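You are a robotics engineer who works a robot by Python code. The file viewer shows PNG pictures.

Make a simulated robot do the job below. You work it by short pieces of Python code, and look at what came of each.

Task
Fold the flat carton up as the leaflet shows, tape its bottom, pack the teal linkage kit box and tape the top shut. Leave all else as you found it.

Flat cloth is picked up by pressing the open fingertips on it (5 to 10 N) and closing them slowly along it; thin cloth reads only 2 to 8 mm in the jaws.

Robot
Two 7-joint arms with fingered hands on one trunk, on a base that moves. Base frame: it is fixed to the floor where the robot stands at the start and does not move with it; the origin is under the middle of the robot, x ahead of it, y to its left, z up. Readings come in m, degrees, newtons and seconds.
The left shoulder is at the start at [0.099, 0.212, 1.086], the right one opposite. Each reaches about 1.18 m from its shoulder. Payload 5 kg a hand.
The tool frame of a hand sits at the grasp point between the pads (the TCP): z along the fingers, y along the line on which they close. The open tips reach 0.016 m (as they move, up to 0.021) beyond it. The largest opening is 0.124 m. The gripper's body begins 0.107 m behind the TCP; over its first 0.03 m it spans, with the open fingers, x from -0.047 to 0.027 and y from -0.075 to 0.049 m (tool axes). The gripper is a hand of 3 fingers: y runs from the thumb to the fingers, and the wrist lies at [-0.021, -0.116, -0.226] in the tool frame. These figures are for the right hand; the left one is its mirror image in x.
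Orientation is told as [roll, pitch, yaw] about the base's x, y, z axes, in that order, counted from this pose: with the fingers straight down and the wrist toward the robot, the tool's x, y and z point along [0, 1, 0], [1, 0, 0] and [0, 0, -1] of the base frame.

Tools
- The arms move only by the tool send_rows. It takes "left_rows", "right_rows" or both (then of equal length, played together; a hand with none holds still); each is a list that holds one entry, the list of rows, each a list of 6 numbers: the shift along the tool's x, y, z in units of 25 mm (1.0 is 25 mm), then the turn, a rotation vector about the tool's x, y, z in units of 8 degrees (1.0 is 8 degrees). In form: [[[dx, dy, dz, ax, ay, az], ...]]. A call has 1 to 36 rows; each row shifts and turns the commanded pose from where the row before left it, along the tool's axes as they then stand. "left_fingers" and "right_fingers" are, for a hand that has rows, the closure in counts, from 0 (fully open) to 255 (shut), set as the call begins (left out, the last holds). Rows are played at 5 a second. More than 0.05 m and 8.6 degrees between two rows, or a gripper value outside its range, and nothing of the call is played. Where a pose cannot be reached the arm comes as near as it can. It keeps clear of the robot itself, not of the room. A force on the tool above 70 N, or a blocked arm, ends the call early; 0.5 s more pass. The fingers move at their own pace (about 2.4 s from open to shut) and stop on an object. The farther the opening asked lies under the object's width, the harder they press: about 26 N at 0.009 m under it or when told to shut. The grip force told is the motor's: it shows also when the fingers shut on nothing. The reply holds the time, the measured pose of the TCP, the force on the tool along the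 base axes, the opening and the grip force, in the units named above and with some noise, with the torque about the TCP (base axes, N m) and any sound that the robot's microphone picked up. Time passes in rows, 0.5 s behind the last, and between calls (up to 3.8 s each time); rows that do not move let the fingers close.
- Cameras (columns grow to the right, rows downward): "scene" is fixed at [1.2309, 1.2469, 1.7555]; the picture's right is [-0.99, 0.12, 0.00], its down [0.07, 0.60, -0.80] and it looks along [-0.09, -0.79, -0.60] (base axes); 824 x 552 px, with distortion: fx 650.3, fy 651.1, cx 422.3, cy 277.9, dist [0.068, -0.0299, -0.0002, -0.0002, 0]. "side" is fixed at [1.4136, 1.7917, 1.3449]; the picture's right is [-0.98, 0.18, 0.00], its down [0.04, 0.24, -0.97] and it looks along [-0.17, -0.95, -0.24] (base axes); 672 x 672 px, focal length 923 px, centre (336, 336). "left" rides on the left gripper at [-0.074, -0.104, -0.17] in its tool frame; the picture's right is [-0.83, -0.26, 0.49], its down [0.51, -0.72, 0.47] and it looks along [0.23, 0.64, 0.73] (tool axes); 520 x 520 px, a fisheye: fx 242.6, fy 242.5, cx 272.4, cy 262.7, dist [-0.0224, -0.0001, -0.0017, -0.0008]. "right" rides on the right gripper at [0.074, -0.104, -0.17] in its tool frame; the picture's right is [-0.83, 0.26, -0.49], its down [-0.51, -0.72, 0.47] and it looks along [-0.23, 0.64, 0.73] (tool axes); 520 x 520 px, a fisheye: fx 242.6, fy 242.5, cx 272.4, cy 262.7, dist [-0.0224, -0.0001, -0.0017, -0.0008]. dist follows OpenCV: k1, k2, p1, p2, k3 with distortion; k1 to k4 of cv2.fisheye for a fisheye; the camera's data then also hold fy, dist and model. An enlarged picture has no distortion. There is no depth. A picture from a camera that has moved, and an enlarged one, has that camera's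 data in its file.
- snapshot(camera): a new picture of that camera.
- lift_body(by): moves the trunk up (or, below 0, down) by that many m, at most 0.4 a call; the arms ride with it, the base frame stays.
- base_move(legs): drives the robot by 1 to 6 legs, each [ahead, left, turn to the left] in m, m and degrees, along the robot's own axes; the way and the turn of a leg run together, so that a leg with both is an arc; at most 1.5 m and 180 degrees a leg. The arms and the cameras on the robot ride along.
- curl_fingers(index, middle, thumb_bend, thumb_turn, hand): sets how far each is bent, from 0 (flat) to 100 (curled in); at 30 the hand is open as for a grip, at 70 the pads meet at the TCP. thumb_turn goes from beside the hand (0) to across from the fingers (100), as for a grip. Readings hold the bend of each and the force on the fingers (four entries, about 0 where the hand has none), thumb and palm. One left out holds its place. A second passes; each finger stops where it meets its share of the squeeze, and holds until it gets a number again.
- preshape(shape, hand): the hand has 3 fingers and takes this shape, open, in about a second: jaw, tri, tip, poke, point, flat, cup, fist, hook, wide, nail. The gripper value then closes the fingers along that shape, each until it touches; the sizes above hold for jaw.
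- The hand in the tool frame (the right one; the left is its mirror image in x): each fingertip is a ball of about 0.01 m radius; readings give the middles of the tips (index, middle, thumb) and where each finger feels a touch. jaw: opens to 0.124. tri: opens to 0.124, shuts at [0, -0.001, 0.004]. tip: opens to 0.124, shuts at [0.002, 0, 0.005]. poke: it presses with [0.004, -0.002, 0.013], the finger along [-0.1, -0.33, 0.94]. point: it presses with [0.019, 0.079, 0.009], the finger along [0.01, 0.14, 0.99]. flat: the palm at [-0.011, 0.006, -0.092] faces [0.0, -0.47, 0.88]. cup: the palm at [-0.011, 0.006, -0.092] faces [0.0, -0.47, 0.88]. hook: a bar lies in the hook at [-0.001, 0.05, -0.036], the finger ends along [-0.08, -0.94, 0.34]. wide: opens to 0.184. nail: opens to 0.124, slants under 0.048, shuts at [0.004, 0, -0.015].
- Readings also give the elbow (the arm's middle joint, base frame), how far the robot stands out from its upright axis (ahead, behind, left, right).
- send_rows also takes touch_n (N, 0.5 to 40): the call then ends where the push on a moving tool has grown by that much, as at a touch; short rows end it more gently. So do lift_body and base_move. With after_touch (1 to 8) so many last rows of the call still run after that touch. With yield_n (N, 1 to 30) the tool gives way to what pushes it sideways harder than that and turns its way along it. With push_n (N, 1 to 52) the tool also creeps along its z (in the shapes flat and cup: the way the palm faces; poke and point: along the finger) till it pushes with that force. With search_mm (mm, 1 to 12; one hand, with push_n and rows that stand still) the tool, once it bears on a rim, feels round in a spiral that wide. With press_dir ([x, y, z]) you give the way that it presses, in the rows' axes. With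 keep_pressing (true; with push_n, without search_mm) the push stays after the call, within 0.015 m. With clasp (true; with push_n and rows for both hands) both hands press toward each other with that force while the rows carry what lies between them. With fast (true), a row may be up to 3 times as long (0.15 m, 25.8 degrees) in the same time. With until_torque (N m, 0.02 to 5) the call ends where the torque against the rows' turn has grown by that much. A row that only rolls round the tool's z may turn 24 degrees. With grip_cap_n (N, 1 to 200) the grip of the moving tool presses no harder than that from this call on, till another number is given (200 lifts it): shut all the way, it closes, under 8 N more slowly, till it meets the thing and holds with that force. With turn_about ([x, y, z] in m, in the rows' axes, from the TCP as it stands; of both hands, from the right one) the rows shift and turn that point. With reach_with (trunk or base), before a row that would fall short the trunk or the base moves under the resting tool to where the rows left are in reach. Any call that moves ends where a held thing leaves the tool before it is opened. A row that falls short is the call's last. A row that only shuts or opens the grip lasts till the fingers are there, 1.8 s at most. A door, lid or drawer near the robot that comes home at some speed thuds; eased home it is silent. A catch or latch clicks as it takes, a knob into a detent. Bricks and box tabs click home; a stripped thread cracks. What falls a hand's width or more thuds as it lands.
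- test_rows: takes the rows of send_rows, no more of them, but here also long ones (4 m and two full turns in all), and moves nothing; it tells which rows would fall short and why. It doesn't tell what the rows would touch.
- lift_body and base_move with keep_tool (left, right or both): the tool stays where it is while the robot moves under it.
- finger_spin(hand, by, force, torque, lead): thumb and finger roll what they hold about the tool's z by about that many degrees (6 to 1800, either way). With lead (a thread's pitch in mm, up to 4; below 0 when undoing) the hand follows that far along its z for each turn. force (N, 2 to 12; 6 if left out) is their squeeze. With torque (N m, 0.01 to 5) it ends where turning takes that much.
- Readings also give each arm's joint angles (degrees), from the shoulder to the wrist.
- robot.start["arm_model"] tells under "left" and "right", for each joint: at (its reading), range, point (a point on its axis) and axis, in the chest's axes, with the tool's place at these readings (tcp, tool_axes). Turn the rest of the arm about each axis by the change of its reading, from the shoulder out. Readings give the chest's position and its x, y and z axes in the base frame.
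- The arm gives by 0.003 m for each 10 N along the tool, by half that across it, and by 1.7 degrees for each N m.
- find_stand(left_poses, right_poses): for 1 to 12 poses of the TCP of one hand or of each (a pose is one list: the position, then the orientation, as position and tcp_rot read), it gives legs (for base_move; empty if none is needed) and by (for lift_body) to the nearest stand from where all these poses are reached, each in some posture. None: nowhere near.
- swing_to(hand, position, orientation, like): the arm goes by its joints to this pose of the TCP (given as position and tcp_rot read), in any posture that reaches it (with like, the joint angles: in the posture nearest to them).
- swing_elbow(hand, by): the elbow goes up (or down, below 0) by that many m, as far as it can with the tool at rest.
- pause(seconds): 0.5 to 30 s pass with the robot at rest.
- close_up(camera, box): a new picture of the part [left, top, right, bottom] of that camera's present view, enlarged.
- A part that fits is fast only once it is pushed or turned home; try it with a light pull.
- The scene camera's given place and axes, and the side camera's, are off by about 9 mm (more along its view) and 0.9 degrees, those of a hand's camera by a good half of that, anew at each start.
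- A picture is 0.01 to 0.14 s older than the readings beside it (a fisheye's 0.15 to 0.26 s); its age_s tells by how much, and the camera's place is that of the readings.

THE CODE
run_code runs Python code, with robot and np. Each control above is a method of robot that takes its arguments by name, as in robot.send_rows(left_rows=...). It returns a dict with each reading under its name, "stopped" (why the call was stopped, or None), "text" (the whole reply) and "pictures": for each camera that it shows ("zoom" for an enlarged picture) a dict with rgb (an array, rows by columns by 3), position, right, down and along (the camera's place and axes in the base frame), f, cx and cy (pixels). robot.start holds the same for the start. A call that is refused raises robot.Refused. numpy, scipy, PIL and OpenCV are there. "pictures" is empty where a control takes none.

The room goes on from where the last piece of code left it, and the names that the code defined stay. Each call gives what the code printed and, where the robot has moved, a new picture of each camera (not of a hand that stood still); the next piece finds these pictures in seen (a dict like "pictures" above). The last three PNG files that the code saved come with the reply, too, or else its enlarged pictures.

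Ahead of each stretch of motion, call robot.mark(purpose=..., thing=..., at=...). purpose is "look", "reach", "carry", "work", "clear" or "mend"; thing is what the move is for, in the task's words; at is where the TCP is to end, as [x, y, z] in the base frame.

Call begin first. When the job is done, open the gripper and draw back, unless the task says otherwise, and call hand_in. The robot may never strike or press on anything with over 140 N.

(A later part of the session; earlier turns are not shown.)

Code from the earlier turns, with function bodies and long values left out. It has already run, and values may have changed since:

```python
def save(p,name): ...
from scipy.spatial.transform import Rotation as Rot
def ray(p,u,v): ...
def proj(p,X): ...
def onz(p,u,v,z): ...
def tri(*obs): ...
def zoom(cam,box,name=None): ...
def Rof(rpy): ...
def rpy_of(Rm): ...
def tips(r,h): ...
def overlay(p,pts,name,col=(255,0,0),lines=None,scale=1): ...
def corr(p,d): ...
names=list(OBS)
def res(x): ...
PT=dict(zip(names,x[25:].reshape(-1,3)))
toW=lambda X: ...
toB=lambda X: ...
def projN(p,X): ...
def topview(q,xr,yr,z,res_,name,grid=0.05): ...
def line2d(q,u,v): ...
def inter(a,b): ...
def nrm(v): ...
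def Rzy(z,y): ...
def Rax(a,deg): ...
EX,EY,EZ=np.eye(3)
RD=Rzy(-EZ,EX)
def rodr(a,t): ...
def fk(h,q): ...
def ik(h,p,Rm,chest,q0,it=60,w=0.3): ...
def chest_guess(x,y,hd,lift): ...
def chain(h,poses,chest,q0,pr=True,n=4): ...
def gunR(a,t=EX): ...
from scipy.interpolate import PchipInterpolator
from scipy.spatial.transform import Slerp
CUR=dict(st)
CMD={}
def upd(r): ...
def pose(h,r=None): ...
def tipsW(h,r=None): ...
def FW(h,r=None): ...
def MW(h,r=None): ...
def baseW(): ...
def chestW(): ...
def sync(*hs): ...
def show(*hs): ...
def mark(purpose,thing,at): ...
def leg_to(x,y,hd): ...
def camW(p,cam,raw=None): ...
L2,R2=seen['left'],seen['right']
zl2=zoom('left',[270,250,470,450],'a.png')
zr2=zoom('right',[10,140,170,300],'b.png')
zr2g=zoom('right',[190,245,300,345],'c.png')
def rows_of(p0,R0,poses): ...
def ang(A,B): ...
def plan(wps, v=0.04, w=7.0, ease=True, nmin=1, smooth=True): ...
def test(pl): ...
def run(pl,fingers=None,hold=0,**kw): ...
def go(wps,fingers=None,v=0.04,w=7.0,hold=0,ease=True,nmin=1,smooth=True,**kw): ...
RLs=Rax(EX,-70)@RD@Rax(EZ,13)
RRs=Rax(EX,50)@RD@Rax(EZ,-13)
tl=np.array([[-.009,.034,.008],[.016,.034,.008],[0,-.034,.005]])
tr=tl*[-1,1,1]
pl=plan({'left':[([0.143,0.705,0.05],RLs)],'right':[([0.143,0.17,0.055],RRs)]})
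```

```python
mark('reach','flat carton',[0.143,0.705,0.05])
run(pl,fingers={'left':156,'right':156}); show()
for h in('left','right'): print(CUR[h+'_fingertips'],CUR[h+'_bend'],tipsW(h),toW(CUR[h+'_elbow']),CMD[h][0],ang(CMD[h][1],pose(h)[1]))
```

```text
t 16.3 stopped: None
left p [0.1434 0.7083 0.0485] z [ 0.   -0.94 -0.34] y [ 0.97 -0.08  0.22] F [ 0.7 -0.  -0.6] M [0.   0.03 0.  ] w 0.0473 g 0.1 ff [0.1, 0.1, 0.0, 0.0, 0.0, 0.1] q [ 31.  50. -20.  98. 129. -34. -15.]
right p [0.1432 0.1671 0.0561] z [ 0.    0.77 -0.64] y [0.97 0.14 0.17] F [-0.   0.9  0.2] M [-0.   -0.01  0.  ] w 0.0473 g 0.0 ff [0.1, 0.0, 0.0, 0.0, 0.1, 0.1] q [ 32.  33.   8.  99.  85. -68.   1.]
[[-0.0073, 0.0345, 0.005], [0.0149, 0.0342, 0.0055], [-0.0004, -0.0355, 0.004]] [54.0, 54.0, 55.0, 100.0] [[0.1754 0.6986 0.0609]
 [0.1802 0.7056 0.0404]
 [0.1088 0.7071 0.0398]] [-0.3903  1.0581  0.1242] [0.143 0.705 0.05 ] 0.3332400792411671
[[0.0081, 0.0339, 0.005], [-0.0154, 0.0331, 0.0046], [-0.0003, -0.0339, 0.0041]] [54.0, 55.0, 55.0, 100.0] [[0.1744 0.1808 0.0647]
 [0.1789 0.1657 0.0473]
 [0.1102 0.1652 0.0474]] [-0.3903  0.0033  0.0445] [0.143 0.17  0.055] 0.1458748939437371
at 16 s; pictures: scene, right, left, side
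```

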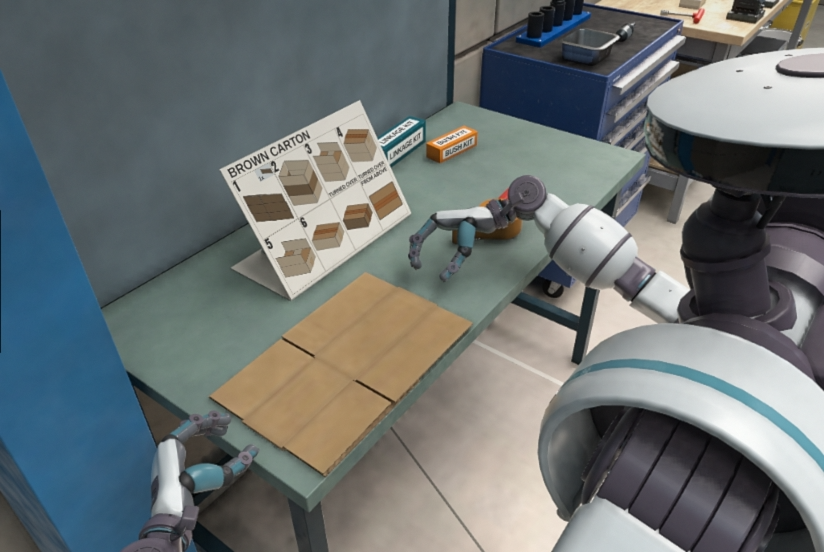

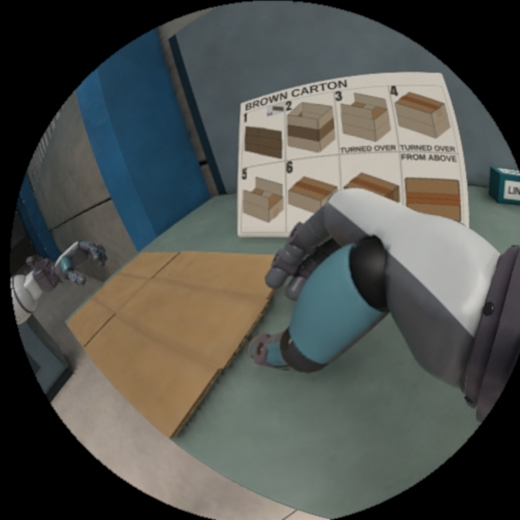

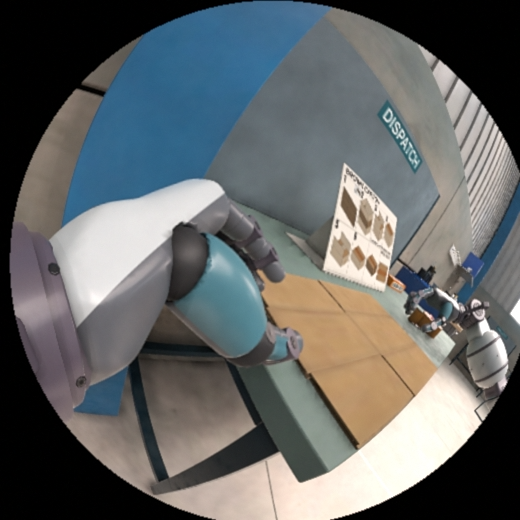

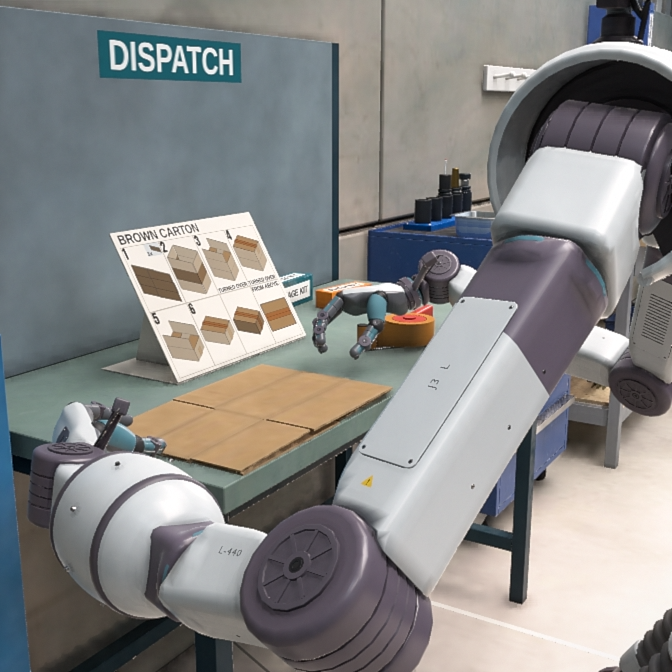

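```python
R3,L3=seen['right'],seen['left']
za=zoom('right',[335,75,460,200],'a.png')
zb=zoom('right',[235,140,345,250],'b.png')
zc=zoom('right',[165,290,315,440])
q=camW(zc,'right')
overlay(q,[toW(PT[n]) for n in('cC','cw3','cw4')]+list(tipsW('right')),'c.png',scale=2)
```

```text
at 16 s; pictures: a.png, b.png, c.png
```

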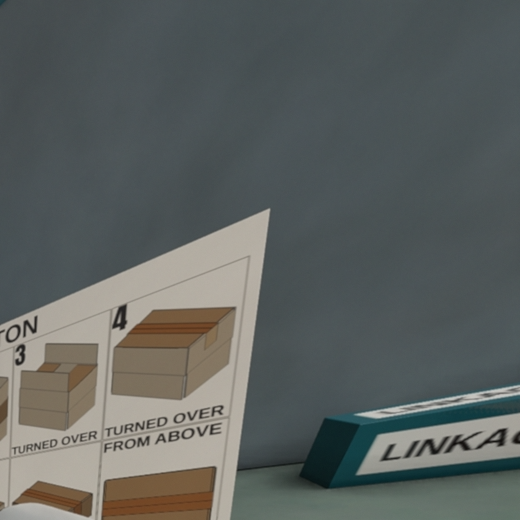

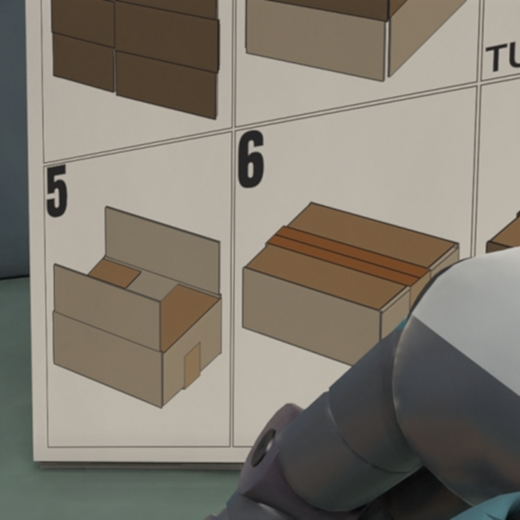

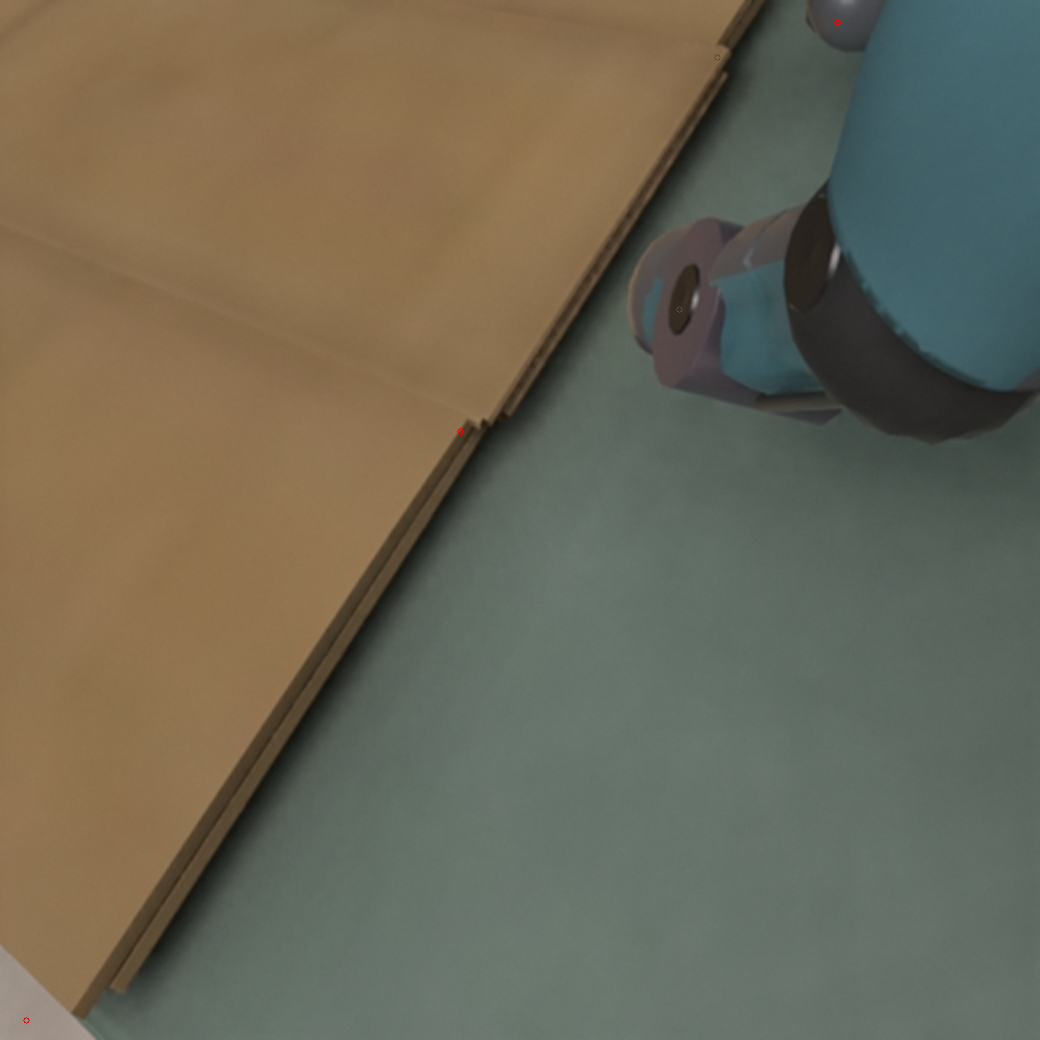

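```python
sync()
mark('reach','flat carton',[0.143,0.671,0.02])
upd(robot.curl_fingers(hand='left',index=100)); print(CUR['left_fingertips'],CUR['left_bend'])
def tipoff(h,idx=(1,2),Rm=None):
    Rm=CMD[h][1] if Rm is None else Rm
    return (np.array(CUR[h+'_fingertips'])[list(idx)]@Rm.T).mean(0)
oL=tipoff('left',Rm=RLs); oR=tipoff('right',Rm=RRs)
go({'left':[(np.array([0.144,0.6705,0.018])-oL,RLs)],'right':[(np.array([0.144,0.198,0.018])-oR,RRs)]},v=0.015)
r=go({'left':[(np.array([0.144,0.6705,0.004])-oL,RLs)]},v=0.002,ease=False,touch_n=2.0); show()
print(tipsW('left'),tipsW('right'))
```

```text
[[-0.0082, -0.013, -0.0136], [0.0149, 0.0342, 0.0055], [-0.0004, -0.0355, 0.004]] [79.0, 54.0, 57.0, 100.0]
STOPPED stopped in row 7 (left hand): the force on the tool changed by as much as was asked; the commanded pose now lies on the row's line, as far along as the tool got
t 21.0 stopped: stopped in row 7 (left hand): the force on the tool changed by as much as was asked; the commanded pose now lies on the row's line, as far along as the tool got
left p [0.1429 0.6686 0.0181] z [-0.   -0.94 -0.34] y [ 0.98 -0.08  0.21] F [-0.2  0.6  1. ] M [-0.03  0.03 -0.01] w 0.0501 g 0.6 ff [0.0, 0.1, 0.0, 0.0, 0.9, 0.0] q [ 32.  47. -24.  97. 127. -32. -16.]
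right p [0.1437 0.2008 0.0255] z [ 0.    0.77 -0.64] y [0.97 0.14 0.17] F [-0.5  0.2 -0.4] M [ 0.01 -0.02  0.01] w 0.0473 g 0.1 ff [0.0, 0.1, 0.0, 0.0, 0.1, 0.0] q [ 30.  30.   6.  99.  82. -66.   0.]
[[0.1258 0.722  0.0408]
 [0.1795 0.6658 0.0096]
 [0.1096 0.6671 0.0106]] [[0.1749 0.2145 0.0341]
 [0.1794 0.1994 0.0167]
 [0.1107 0.1989 0.0168]]
at 21 s; pictures: scene, right, left, side
```

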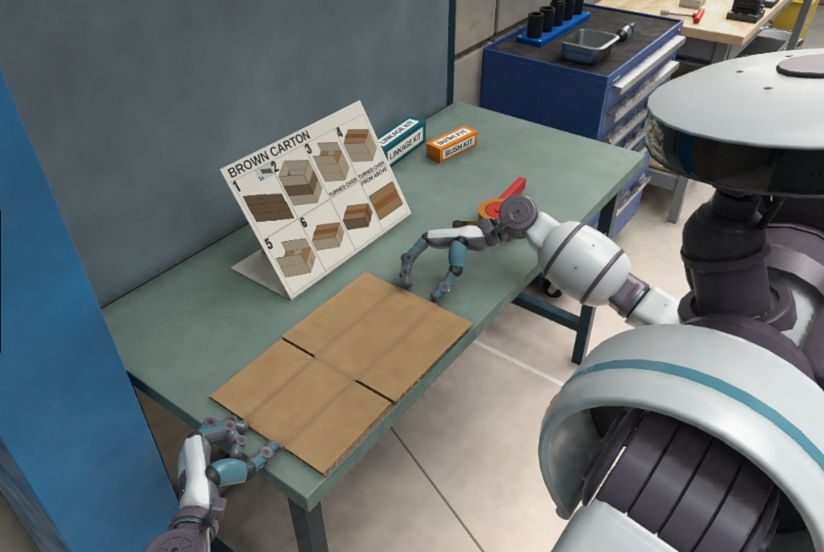

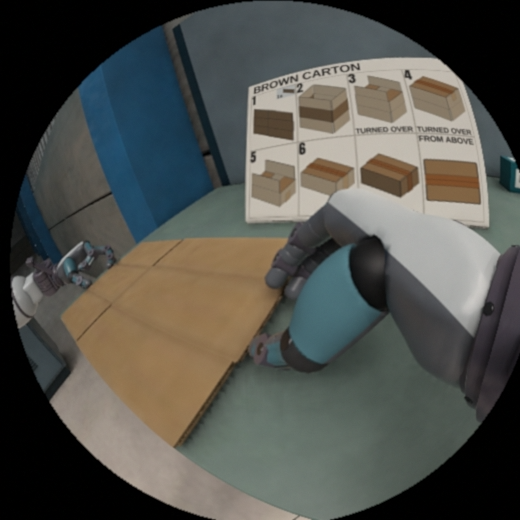

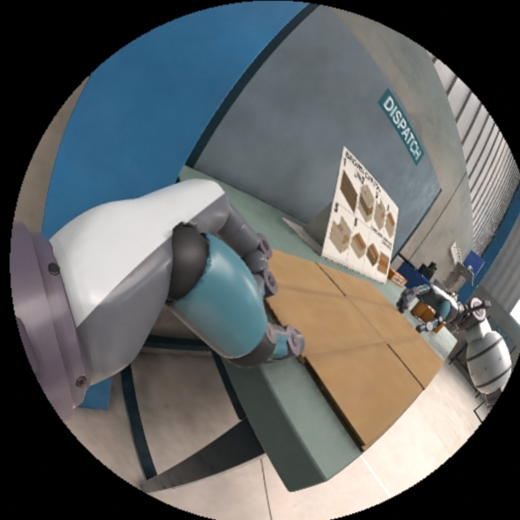

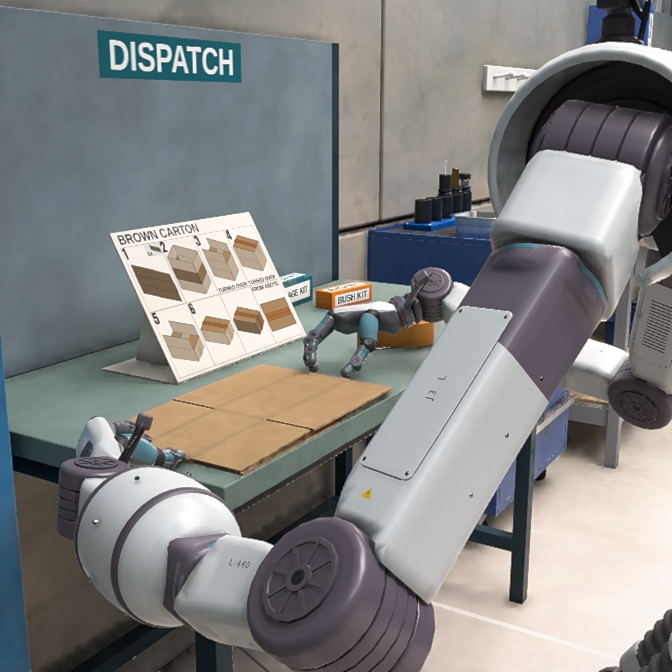

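```python
sync('right')
oR=tipoff('right')
Rr=CMD['right'][1]
mark('work','flat carton',[0.144,0.24,0.10])
go({'right':[(np.array([0.144,0.2015,0.0115])-oR,Rr)]},v=0.006,ease=False)
r=go({'right':[(np.array([0.144,0.216,0.0115])-oR,Rr)]},v=0.002,ease=False,touch_n=4.0); show()
print(tipsW('left'),tipsW('right'))
```

```text
STOPPED stopped in row 6 (right hand): the force on the tool changed by as much as was asked; the commanded pose now lies on the row's line, as far along as the tool got
t 23.3 stopped: stopped in row 6 (right hand): the force on the tool changed by as much as was asked; the commanded pose now lies on the row's line, as far along as the tool got
left p [0.1429 0.6706 0.0185] z [-0.   -0.94 -0.34] y [ 0.97 -0.08  0.21] F [0.6 0.5 1.1] M [-0.01  0.01 -0.02] w 0.0643 g 0.3 ff [0.0, 0.0, 0.1, 0.1, 1.0, 0.1] q [ 32.  47. -23.  97. 127. -32. -16.]
right p [0.1414 0.2088 0.0202] z [-0.    0.77 -0.64] y [0.97 0.14 0.17] F [-0.3  1.5  1.6] M [0.01 0.03 0.  ] w 0.0482 g 0.0 ff [0.0, 0.1, 0.0, 0.0, 1.3, 0.1] q [ 30.  30.   6.  99.  82. -65.   0.]
[[0.1345 0.7343 0.0485]
 [0.1795 0.6678 0.0101]
 [0.1083 0.6692 0.0103]] [[0.1727 0.2225 0.0288]
 [0.1772 0.2075 0.0104]
 [0.1071 0.2075 0.0129]]
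at 23 s; pictures: scene, right, left, side
```

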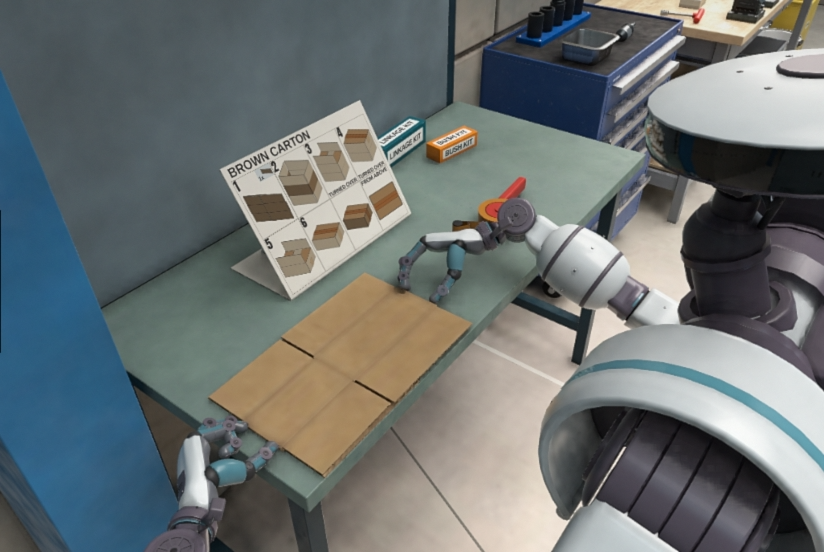

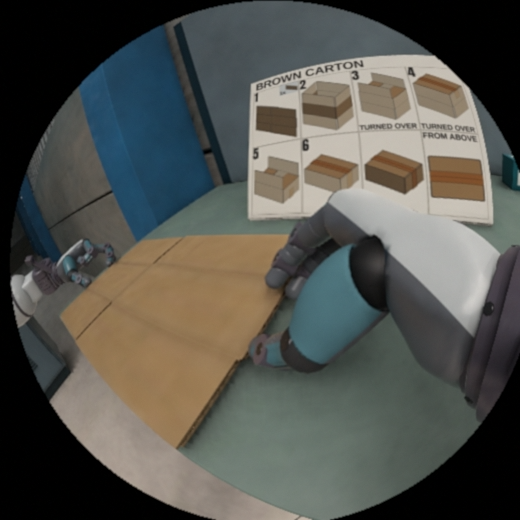

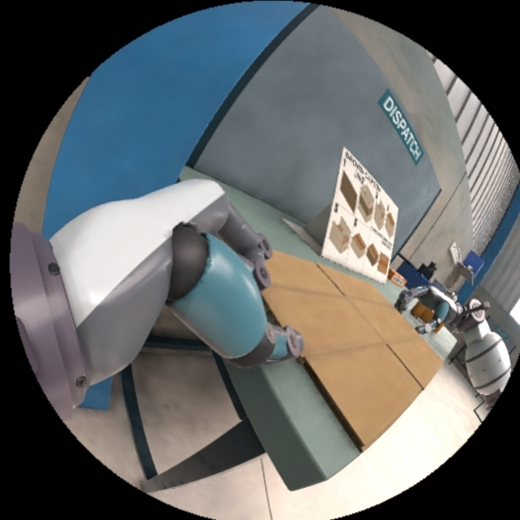

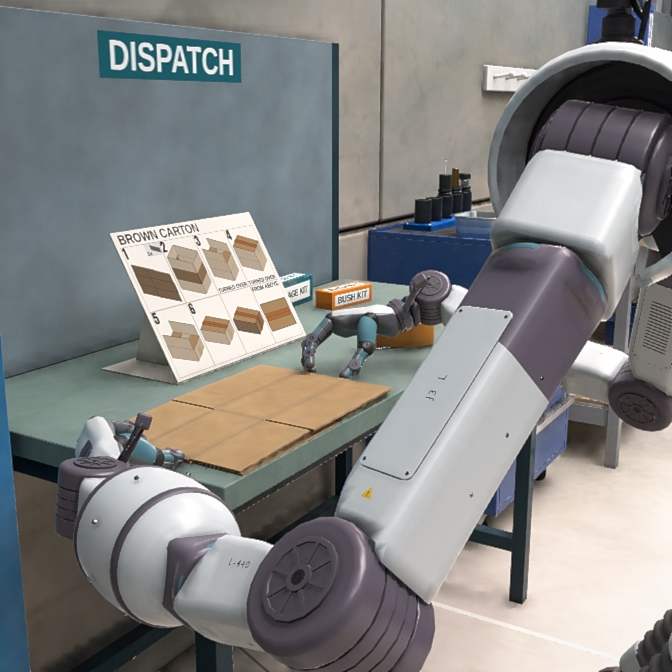

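```python
print(CUR['text'])
za=zoom('right',[215,255,325,385],'a.png')
zb=zoom('side',[290,320,400,400],'b.png')
zc=zoom('scene',[190,395,310,485],'c.png')
```

```text
time_s: 23.3
left_position: [1.4418, 0.528, 0.8693]
left_tcp_rot: [-69.7, -12.1, -46.1]
left_force: [0.8, 0.0, 1.1]
left_moment: [0.0, 0.02, -0.02]
left_grip_width: 0.0643
left_grasp_force: 0.3
left_shape: fingers
left_bend: [100.0, 54.0, 57.0, 100.0]
left_finger forces: [0.0, 0.0, 0.1, 0.1, 1.0, 0.1]
left_fingertips: [[-0.0083, -0.0067, -0.0701], [0.0149, 0.0342, 0.0055], [-0.0007, -0.0353, 0.0041]]
left_touch: [-, -, [0.0028, -0.0389, 0.0158]]
left_joint angles: [32.0, 47.4, -23.4, 97.1, 127.0, -31.9, -15.5]
left_elbow: [1.2933, 1.1504, 0.9536]
right_position: [1.1337, 0.1839, 0.871]
right_tcp_rot: [49.3, -9.8, -33.3]
right_force: [0.8, 1.3, 1.6]
right_moment: [0.03, 0.02, 0.0]
right_grip_width: 0.0482
right_grasp_force: 0.0
right_shape: jaw
right_bend: [54.0, 54.0, 54.0, 100.0]
right_finger forces: [0.0, 0.1, 0.0, 0.0, 1.3, 0.1]
right_fingertips: [[0.0081, 0.0339, 0.005], [-0.016, 0.033, 0.0053], [0.0014, -0.0349, 0.0037]]
right_touch: [-, -, [-0.0066, -0.0381, 0.0151]]
right_joint angles: [30.2, 29.9, 5.5, 99.3, 81.6, -65.0, 0.4]
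right_elbow: [0.6096, 0.4048, 0.8741]
right joints allow a turn about the tool's z of: [170.0, -170.0]
trunk travel left (down, up): [-0.472, 0.091]
robot x, y, heading: [0.8117, 0.8416, -42.6]
stands out: [0.765, 0.26, 0.648, 0.573]
chest position: [0.8425, 0.8118, 1.2891]
chest axes: [[0.6772, -0.621, -0.3947], [0.6758, 0.7371, -0.0001], [0.291, -0.2667, 0.9188]]
stopped in row 6 (right hand): the force on the tool changed by as much as was asked; the commanded pose now lies on the row's line, as far along as the tool got
at 23 s; pictures: a.png, b.png, c.png
```

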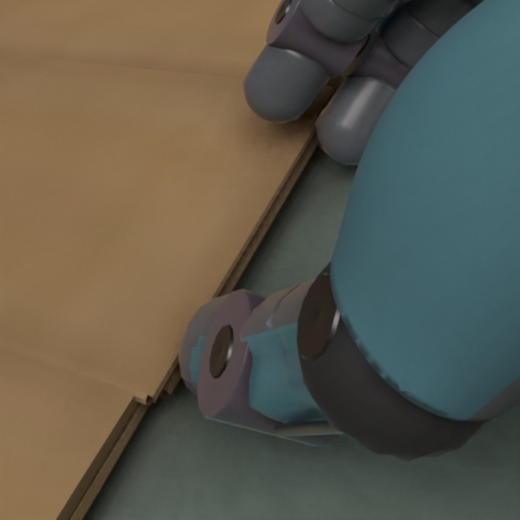

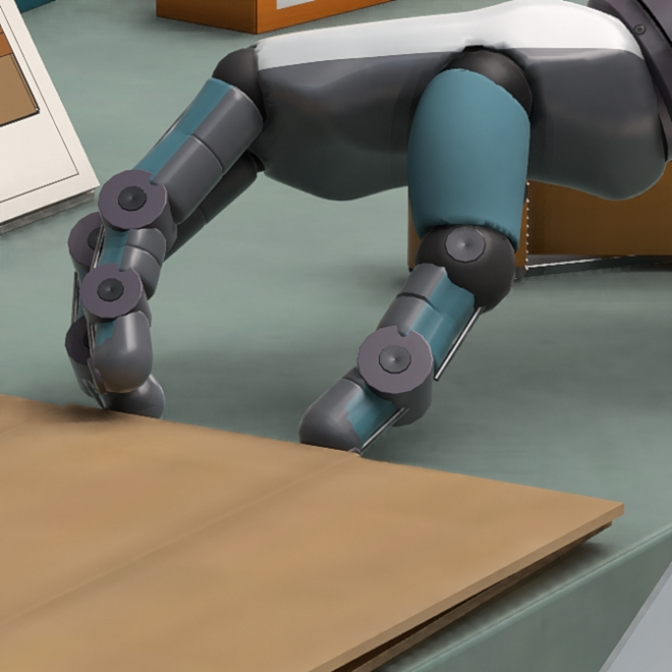

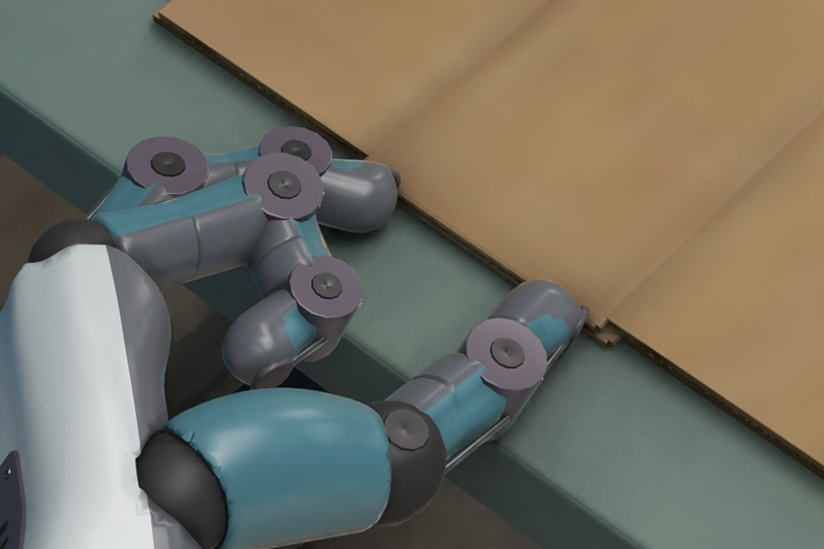

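```python
sync('right'); p0,Rr=CMD['right']
Wd=0.181
def arc(th,th0): return np.array([0,Wd*(np.cos(np.radians(th0))-np.cos(np.radians(th))),Wd*(np.sin(np.radians(th))-np.sin(np.radians(th0)))])
pl={'right':[(p0+[0.001,0,0.001],Rr)]*6+[(p0+[0.001,0,0.001]+arc(th,2.2),Rr) for th in [3,4.5,6.5,9,12,15,18,21,24,26]]}
r=run(pl,push_n=6,press_dir=[float(a) for a in Rr.T@EY]); show(); print(CUR['text'].split('\n')[-2:])
print(tipsW('left'),tipsW('right'),CUR.get('right_touch'))
```

```text
t 27.0 stopped: None
left p [0.1437 0.6721 0.0194] z [-0.   -0.94 -0.34] y [ 0.98 -0.08  0.21] F [-1.1  8.4  1.8] M [ 0.05  0.05 -0.15] w 0.0645 g 3.8 ff [0.0, 1.8, 0.0, 0.0, 6.5, 0.0] q [ 32.  48. -23.  97. 127. -32. -16.]
right p [0.143  0.2182 0.0956] z [ 0.01  0.76 -0.65] y [0.98 0.14 0.17] F [ 0.7 -7.5  0.7] M [-0.08 -0.03 -0.19] w 0.0475 g 0.0 ff [0.0, 7.7, 0.0, 0.0, 1.3, 0.0] q [ 33.  32.   5. 106.  80. -67.  10.]
['chest position: [0.8423, 0.8115, 1.2891]', 'chest axes: [[0.6771, -0.621, -0.3947], [0.676, 0.7369, 0.0002], [0.2908, -0.2669, 0.9188]]']
[[0.1356 0.7358 0.0495]
 [0.1802 0.6709 0.0116]
 [0.1101 0.6713 0.0102]] [[0.1743 0.2318 0.1042]
 [0.1788 0.2167 0.0859]
 [0.1097 0.2156 0.0879]] [None, [-0.01, 0.0319, 0.0161], [0.0042, -0.0397, 0.0162]]
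at 27 s; pictures: scene, right, side
```

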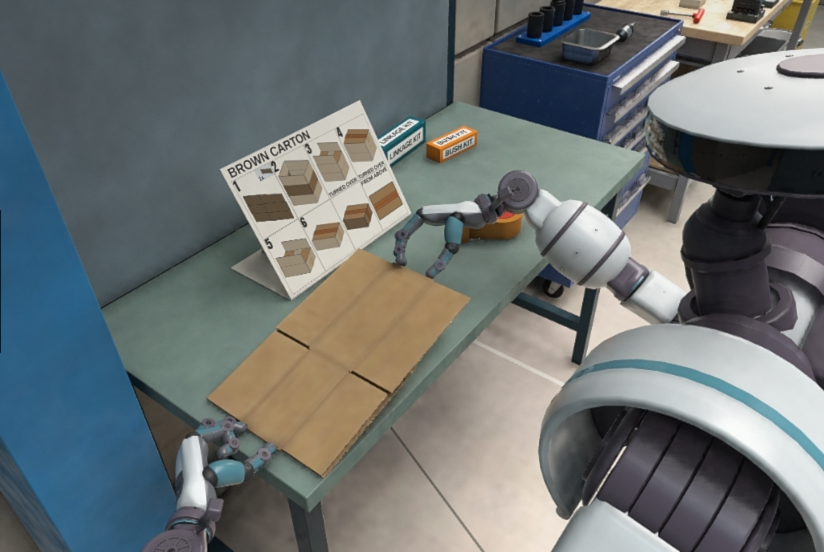

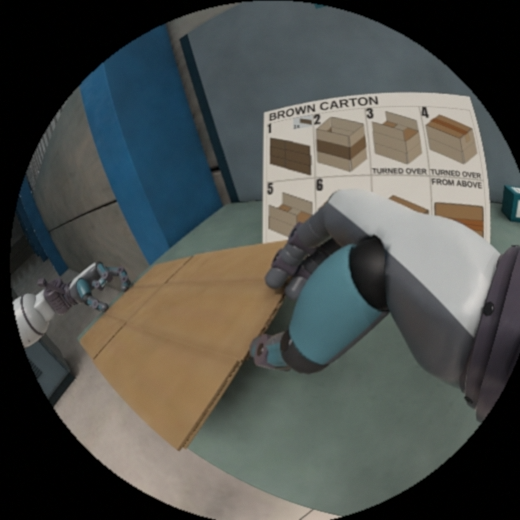

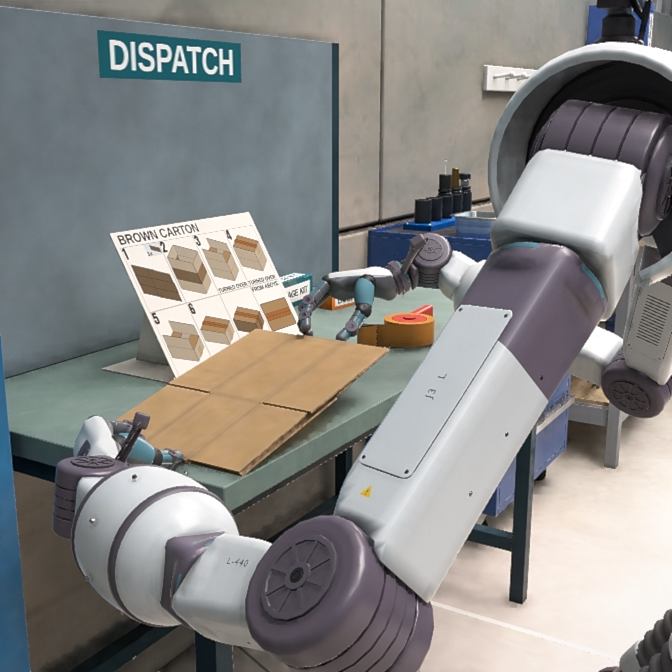

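```python
p0,Rr=CMD['right']
LOG=[]
r=go({'right':[(p0+[0,0.011,0],Rr)]},v=0.002,ease=False,hold=3,touch_n=22); show()
print(tipsW('left'),tipsW('right'),CUR.get('right_touch'))
za=zoom('side',[100,290,400,490],'a.png')
zb=zoom('right',[215,255,325,385],'b.png')
```

```text
t 29.0 stopped: None
left p [0.1436 0.6743 0.0191] z [-0.01 -0.94 -0.34] y [ 0.98 -0.08  0.2 ] F [-0.7  8.5  2.4] M [ 0.1   0.07 -0.19] w 0.0645 g 4.5 ff [0.0, 2.1, 0.1, 0.0, 7.1, 0.0] q [ 32.  48. -23.  97. 127. -32. -16.]
right p [0.1446 0.2313 0.0955] z [ 0.01  0.76 -0.65] y [0.98 0.14 0.17] F [ 0.2 -7.9  0.7] M [-0.09 -0.07 -0.15] w 0.0497 g 0.0 ff [0.1, 6.3, 0.1, 0.1, 1.3, 0.1] q [ 33.  32.   4. 106.  79. -67.  11.]
[[0.1357 0.738  0.0492]
 [0.1803 0.6734 0.0096]
 [0.11   0.6736 0.01  ]] [[0.1759 0.2449 0.1041]
 [0.1804 0.2298 0.0859]
 [0.11   0.2295 0.0888]] [None, [-0.0098, 0.0324, 0.0157], [0.0058, -0.0393, 0.0157]]
at 29 s; pictures: scene, right, side, a.png, b.png
```

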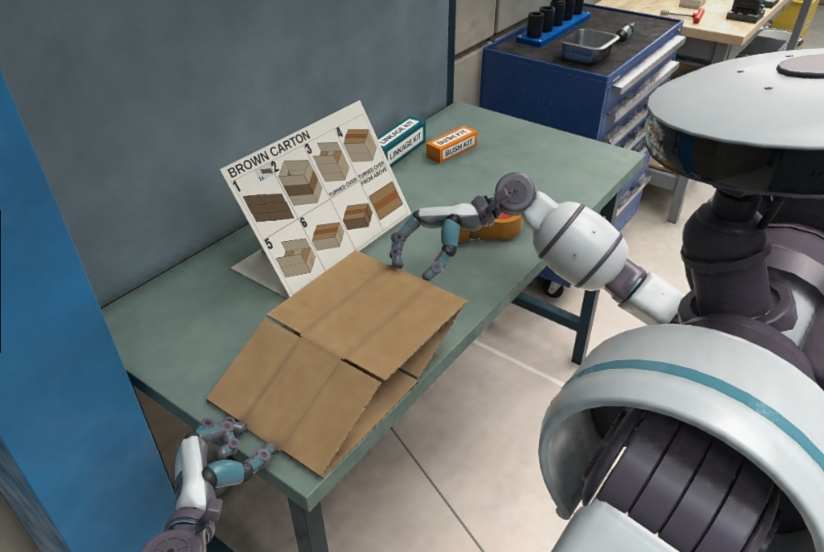

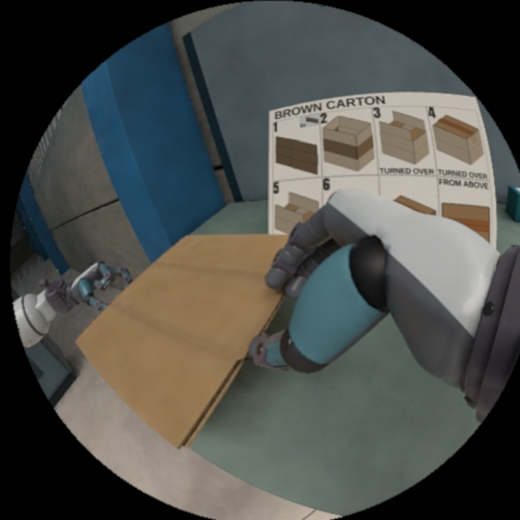

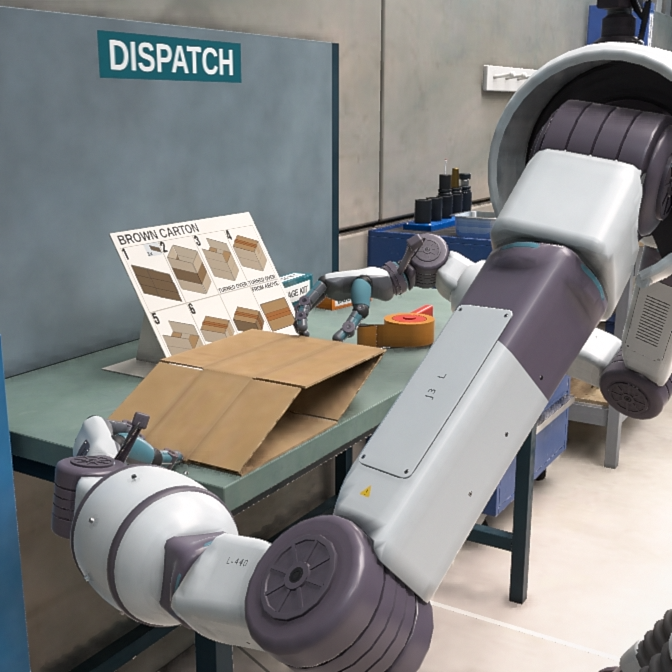

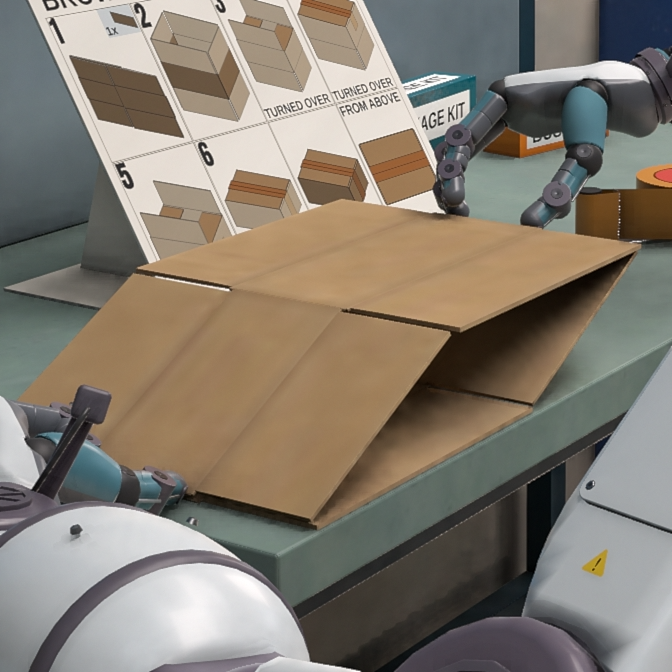

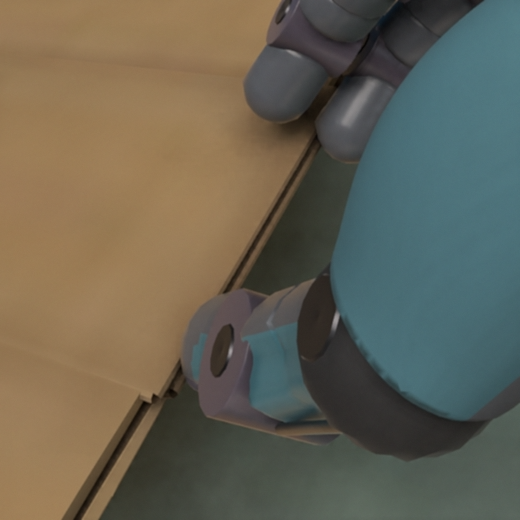

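```python
pA,Rr=CMD['right']; thA=26.5
def arcp(th): return pA+arc(th,thA)+np.array([0,0,-0.005*min(1,(th-thA)/35)])
mark('work','flat carton',arcp(90))
pl={'right':[(arcp(th),Rr) for th in np.arange(29,63,3)]}
r=run(pl,hold=2,touch_n=14); show()
print(tipsW('left'),tipsW('right'),CUR.get('right_touch'))
zb=zoom('right',[215,255,325,385],'b.png')
```

```text
t 34.1 stopped: None
left p [0.1434 0.6743 0.0209] z [-0.01 -0.94 -0.34] y [ 0.98 -0.08  0.2 ] F [-0.2 10.7  3.3] M [ 0.13  0.05 -0.23] w 0.0643 g 5.9 ff [0.1, 2.6, 0.1, 0.0, 9.3, 0.0] q [ 32.  48. -23.  97. 127. -32. -16.]
right p [0.143  0.3066 0.1749] z [-0.    0.77 -0.64] y [0.97 0.14 0.17] F [ 0.8 -8.4 12.5] M [-0.04  0.29  0.23] w 0.047 g 0.2 ff [0.1, 3.0, 0.0, 0.1, 12.1, 0.0] q [ 40.  31.  -1. 114.  72. -69.  26.]
[[0.1355 0.738  0.051 ]
 [0.1802 0.6734 0.0114]
 [0.1093 0.6739 0.011 ]] [[0.1742 0.3204 0.1835]
 [0.1787 0.3054 0.1651]
 [0.1096 0.3058 0.1677]] [None, [-0.0141, 0.0304, 0.0165], [0.0024, -0.0394, 0.0158]]
at 34 s; pictures: scene, right, side, b.png
```

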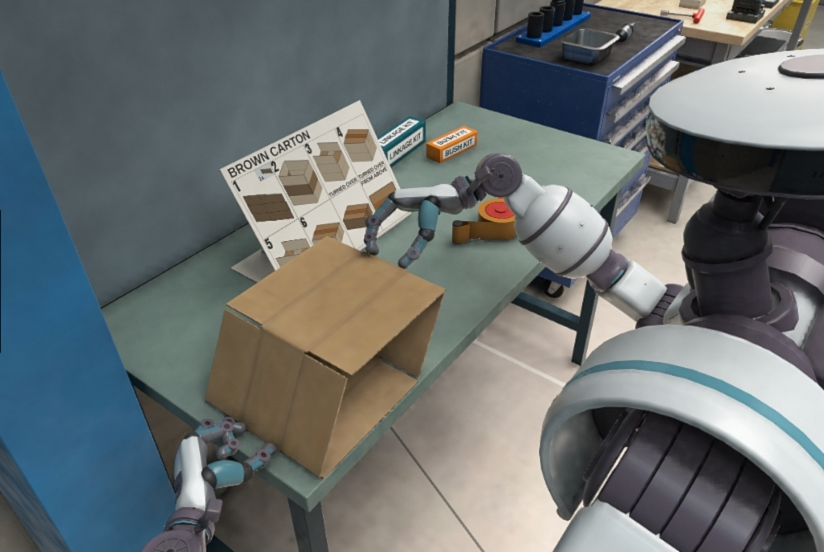

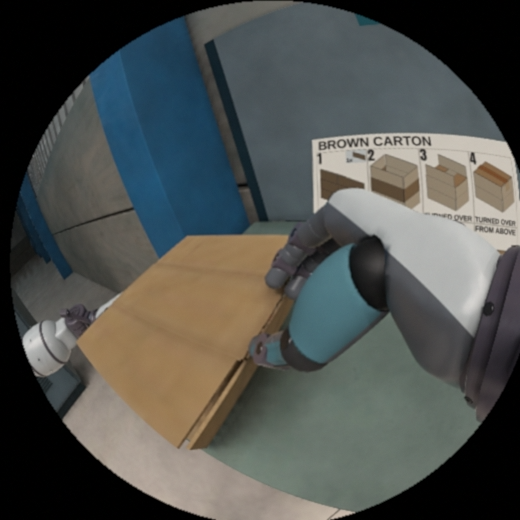

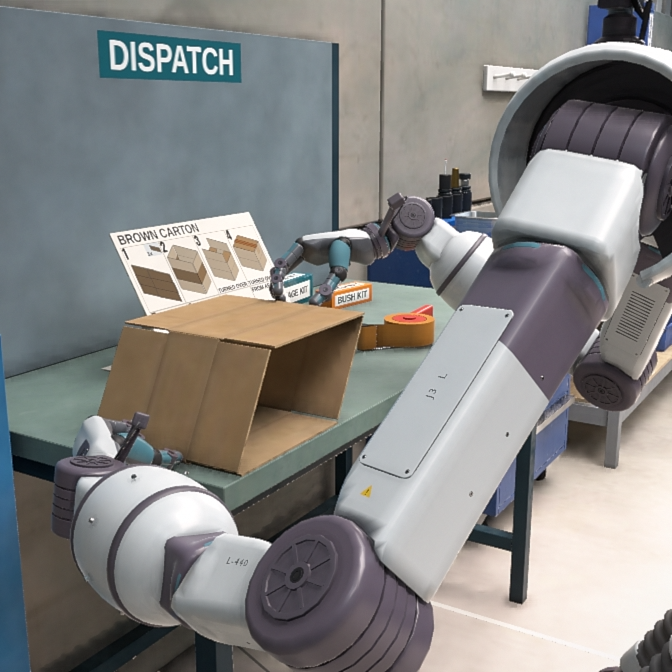

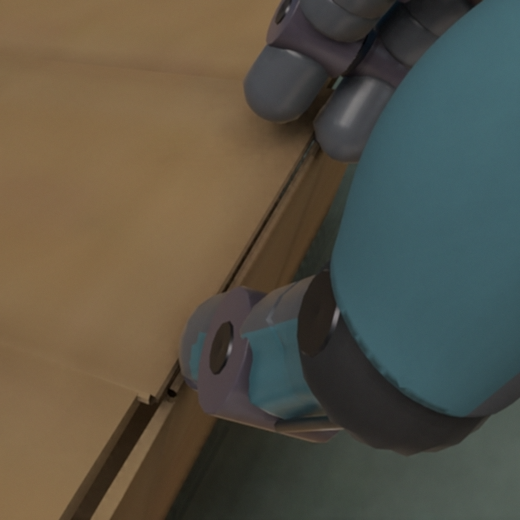

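```python
pM,_=pose('right'); Rr=CMD['right'][1]; print(CMD['right'][0]-pM)
e_=lambda th:np.array([0,-np.cos(np.radians(th)),np.sin(np.radians(th))])
cen=pM-0.179*e_(61.3); cen[0]=CMD['right'][0][0]
arc2=lambda th:cen+0.1795*e_(th)
pl={'right':[(arc2(th),Rr) for th in list(np.arange(64,112,3.5))+[112]]}
r=run(pl,hold=3,touch_n=22); show()
print(tipsW('left'),tipsW('right'),CUR.get('right_touch'))
```

```text
[ 0.0001 -0.0004 -0.0052]
STOPPED stopped in row 8 (left hand): the held thing left the tool; the commanded pose is now the measured one
t 38.0 stopped: stopped in row 8 (left hand): the held thing left the tool; the commanded pose is now the measured one
left p [0.142  0.671  0.0211] z [-0.   -0.94 -0.34] y [ 0.98 -0.08  0.21] F [-0.2  0.9 -0.1] M [0.   0.   0.04] w 0.0642 g 0.2 ff [0.1, 0.4, 0.0, 0.0, 0.3, 0.1] q [ 32.  48. -23.  97. 127. -32. -16.]
right p [0.1427 0.3764 0.1989] z [ 0.    0.77 -0.64] y [0.97 0.14 0.17] F [-0.1 -1.2  0.5] M [-0.04 -0.   -0.02] w 0.0481 g 0.0 ff [0.1, 1.0, 0.0, 0.1, 0.0, 0.0] q [ 43.  27.  -7. 118.  64. -69.  34.]
[[0.134  0.7347 0.0511]
 [0.179  0.6687 0.0127]
 [0.1079 0.6701 0.013 ]] [[0.174  0.3901 0.2075]
 [0.1788 0.3754 0.1908]
 [0.1091 0.3738 0.1909]] [None, [-0.014, 0.031, 0.0159], None]
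at 38 s; pictures: scene, right, side
```

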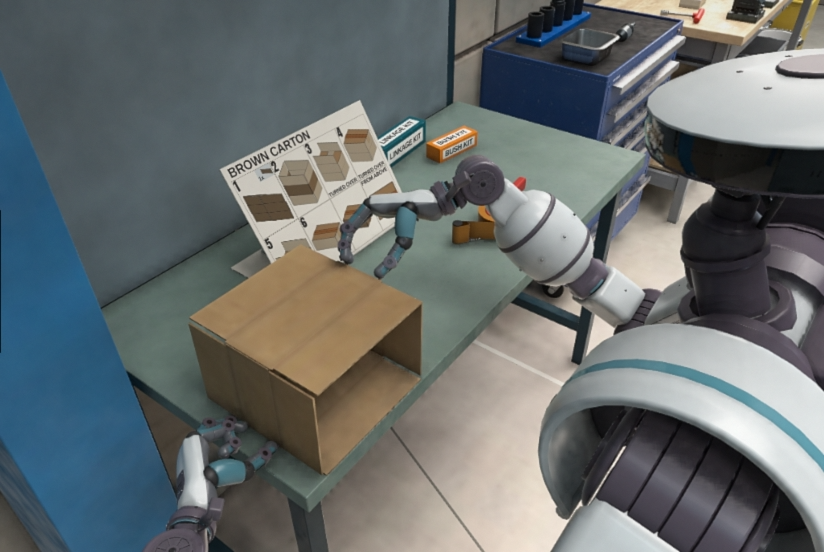

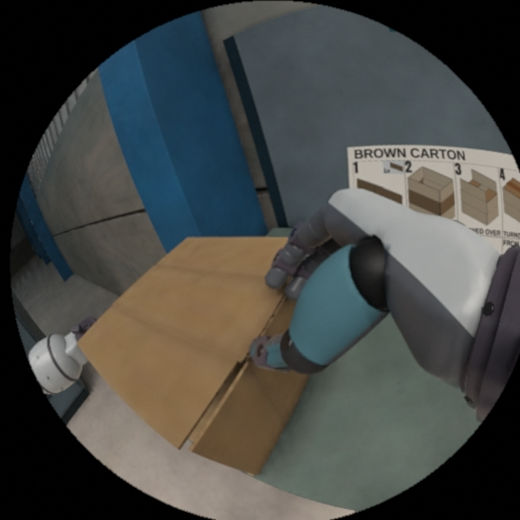

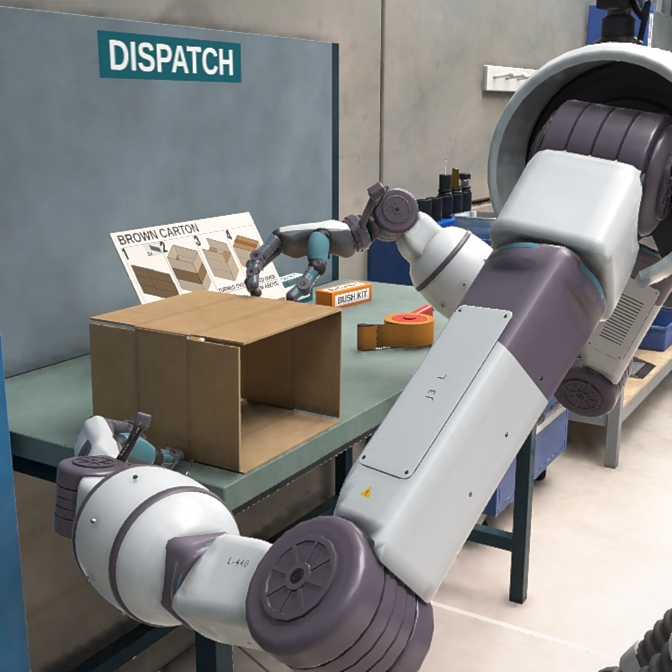

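```python
pM,Rr=CMD['right']; d=pM-cen; th0=np.degrees(np.arctan2(d[2],-d[1])); print(th0,np.linalg.norm(d[1:]))
arc2=lambda th:cen+0.1785*e_(th)
pl={'right':[(arc2(th),Rr) for th in list(np.arange(th0+1.5,112,3.5))+[112]]}
r=run(pl,hold=4,touch_n=15); show()
print(tipsW('left'),tipsW('right'),CUR.get('right_touch'))
```

```text
84.89297797766073 0.18173060412952394
t 42.4 stopped: None
left p [0.142  0.6712 0.0208] z [-0.   -0.94 -0.34] y [ 0.98 -0.08  0.21] F [ 0.2  1.  -0.5] M [0.01 0.01 0.03] w 0.0642 g 1.1 ff [0.0, 1.0, 0.0, 0.0, 0.7, 0.1] q [ 32.  48. -23.  97. 127. -32. -15.]
right p [0.1416 0.461  0.1845] z [ 0.    0.77 -0.64] y [0.97 0.14 0.17] F [-0.2 -0.3  1.2] M [ 0.   -0.06 -0.01] w 0.0485 g 0.0 ff [0.0, 0.8, 0.0, 0.1, 0.1, 0.0] q [ 45.  22. -14. 119.  54. -68.  38.]
[[0.1338 0.7349 0.0508]
 [0.179  0.67   0.0121]
 [0.1078 0.6703 0.0127]] [[0.1729 0.4747 0.1931]
 [0.1781 0.4601 0.175 ]
 [0.108  0.4584 0.1765]] [None, [-0.0185, 0.0314, 0.0154], None]
at 42 s; pictures: scene, right, side
```

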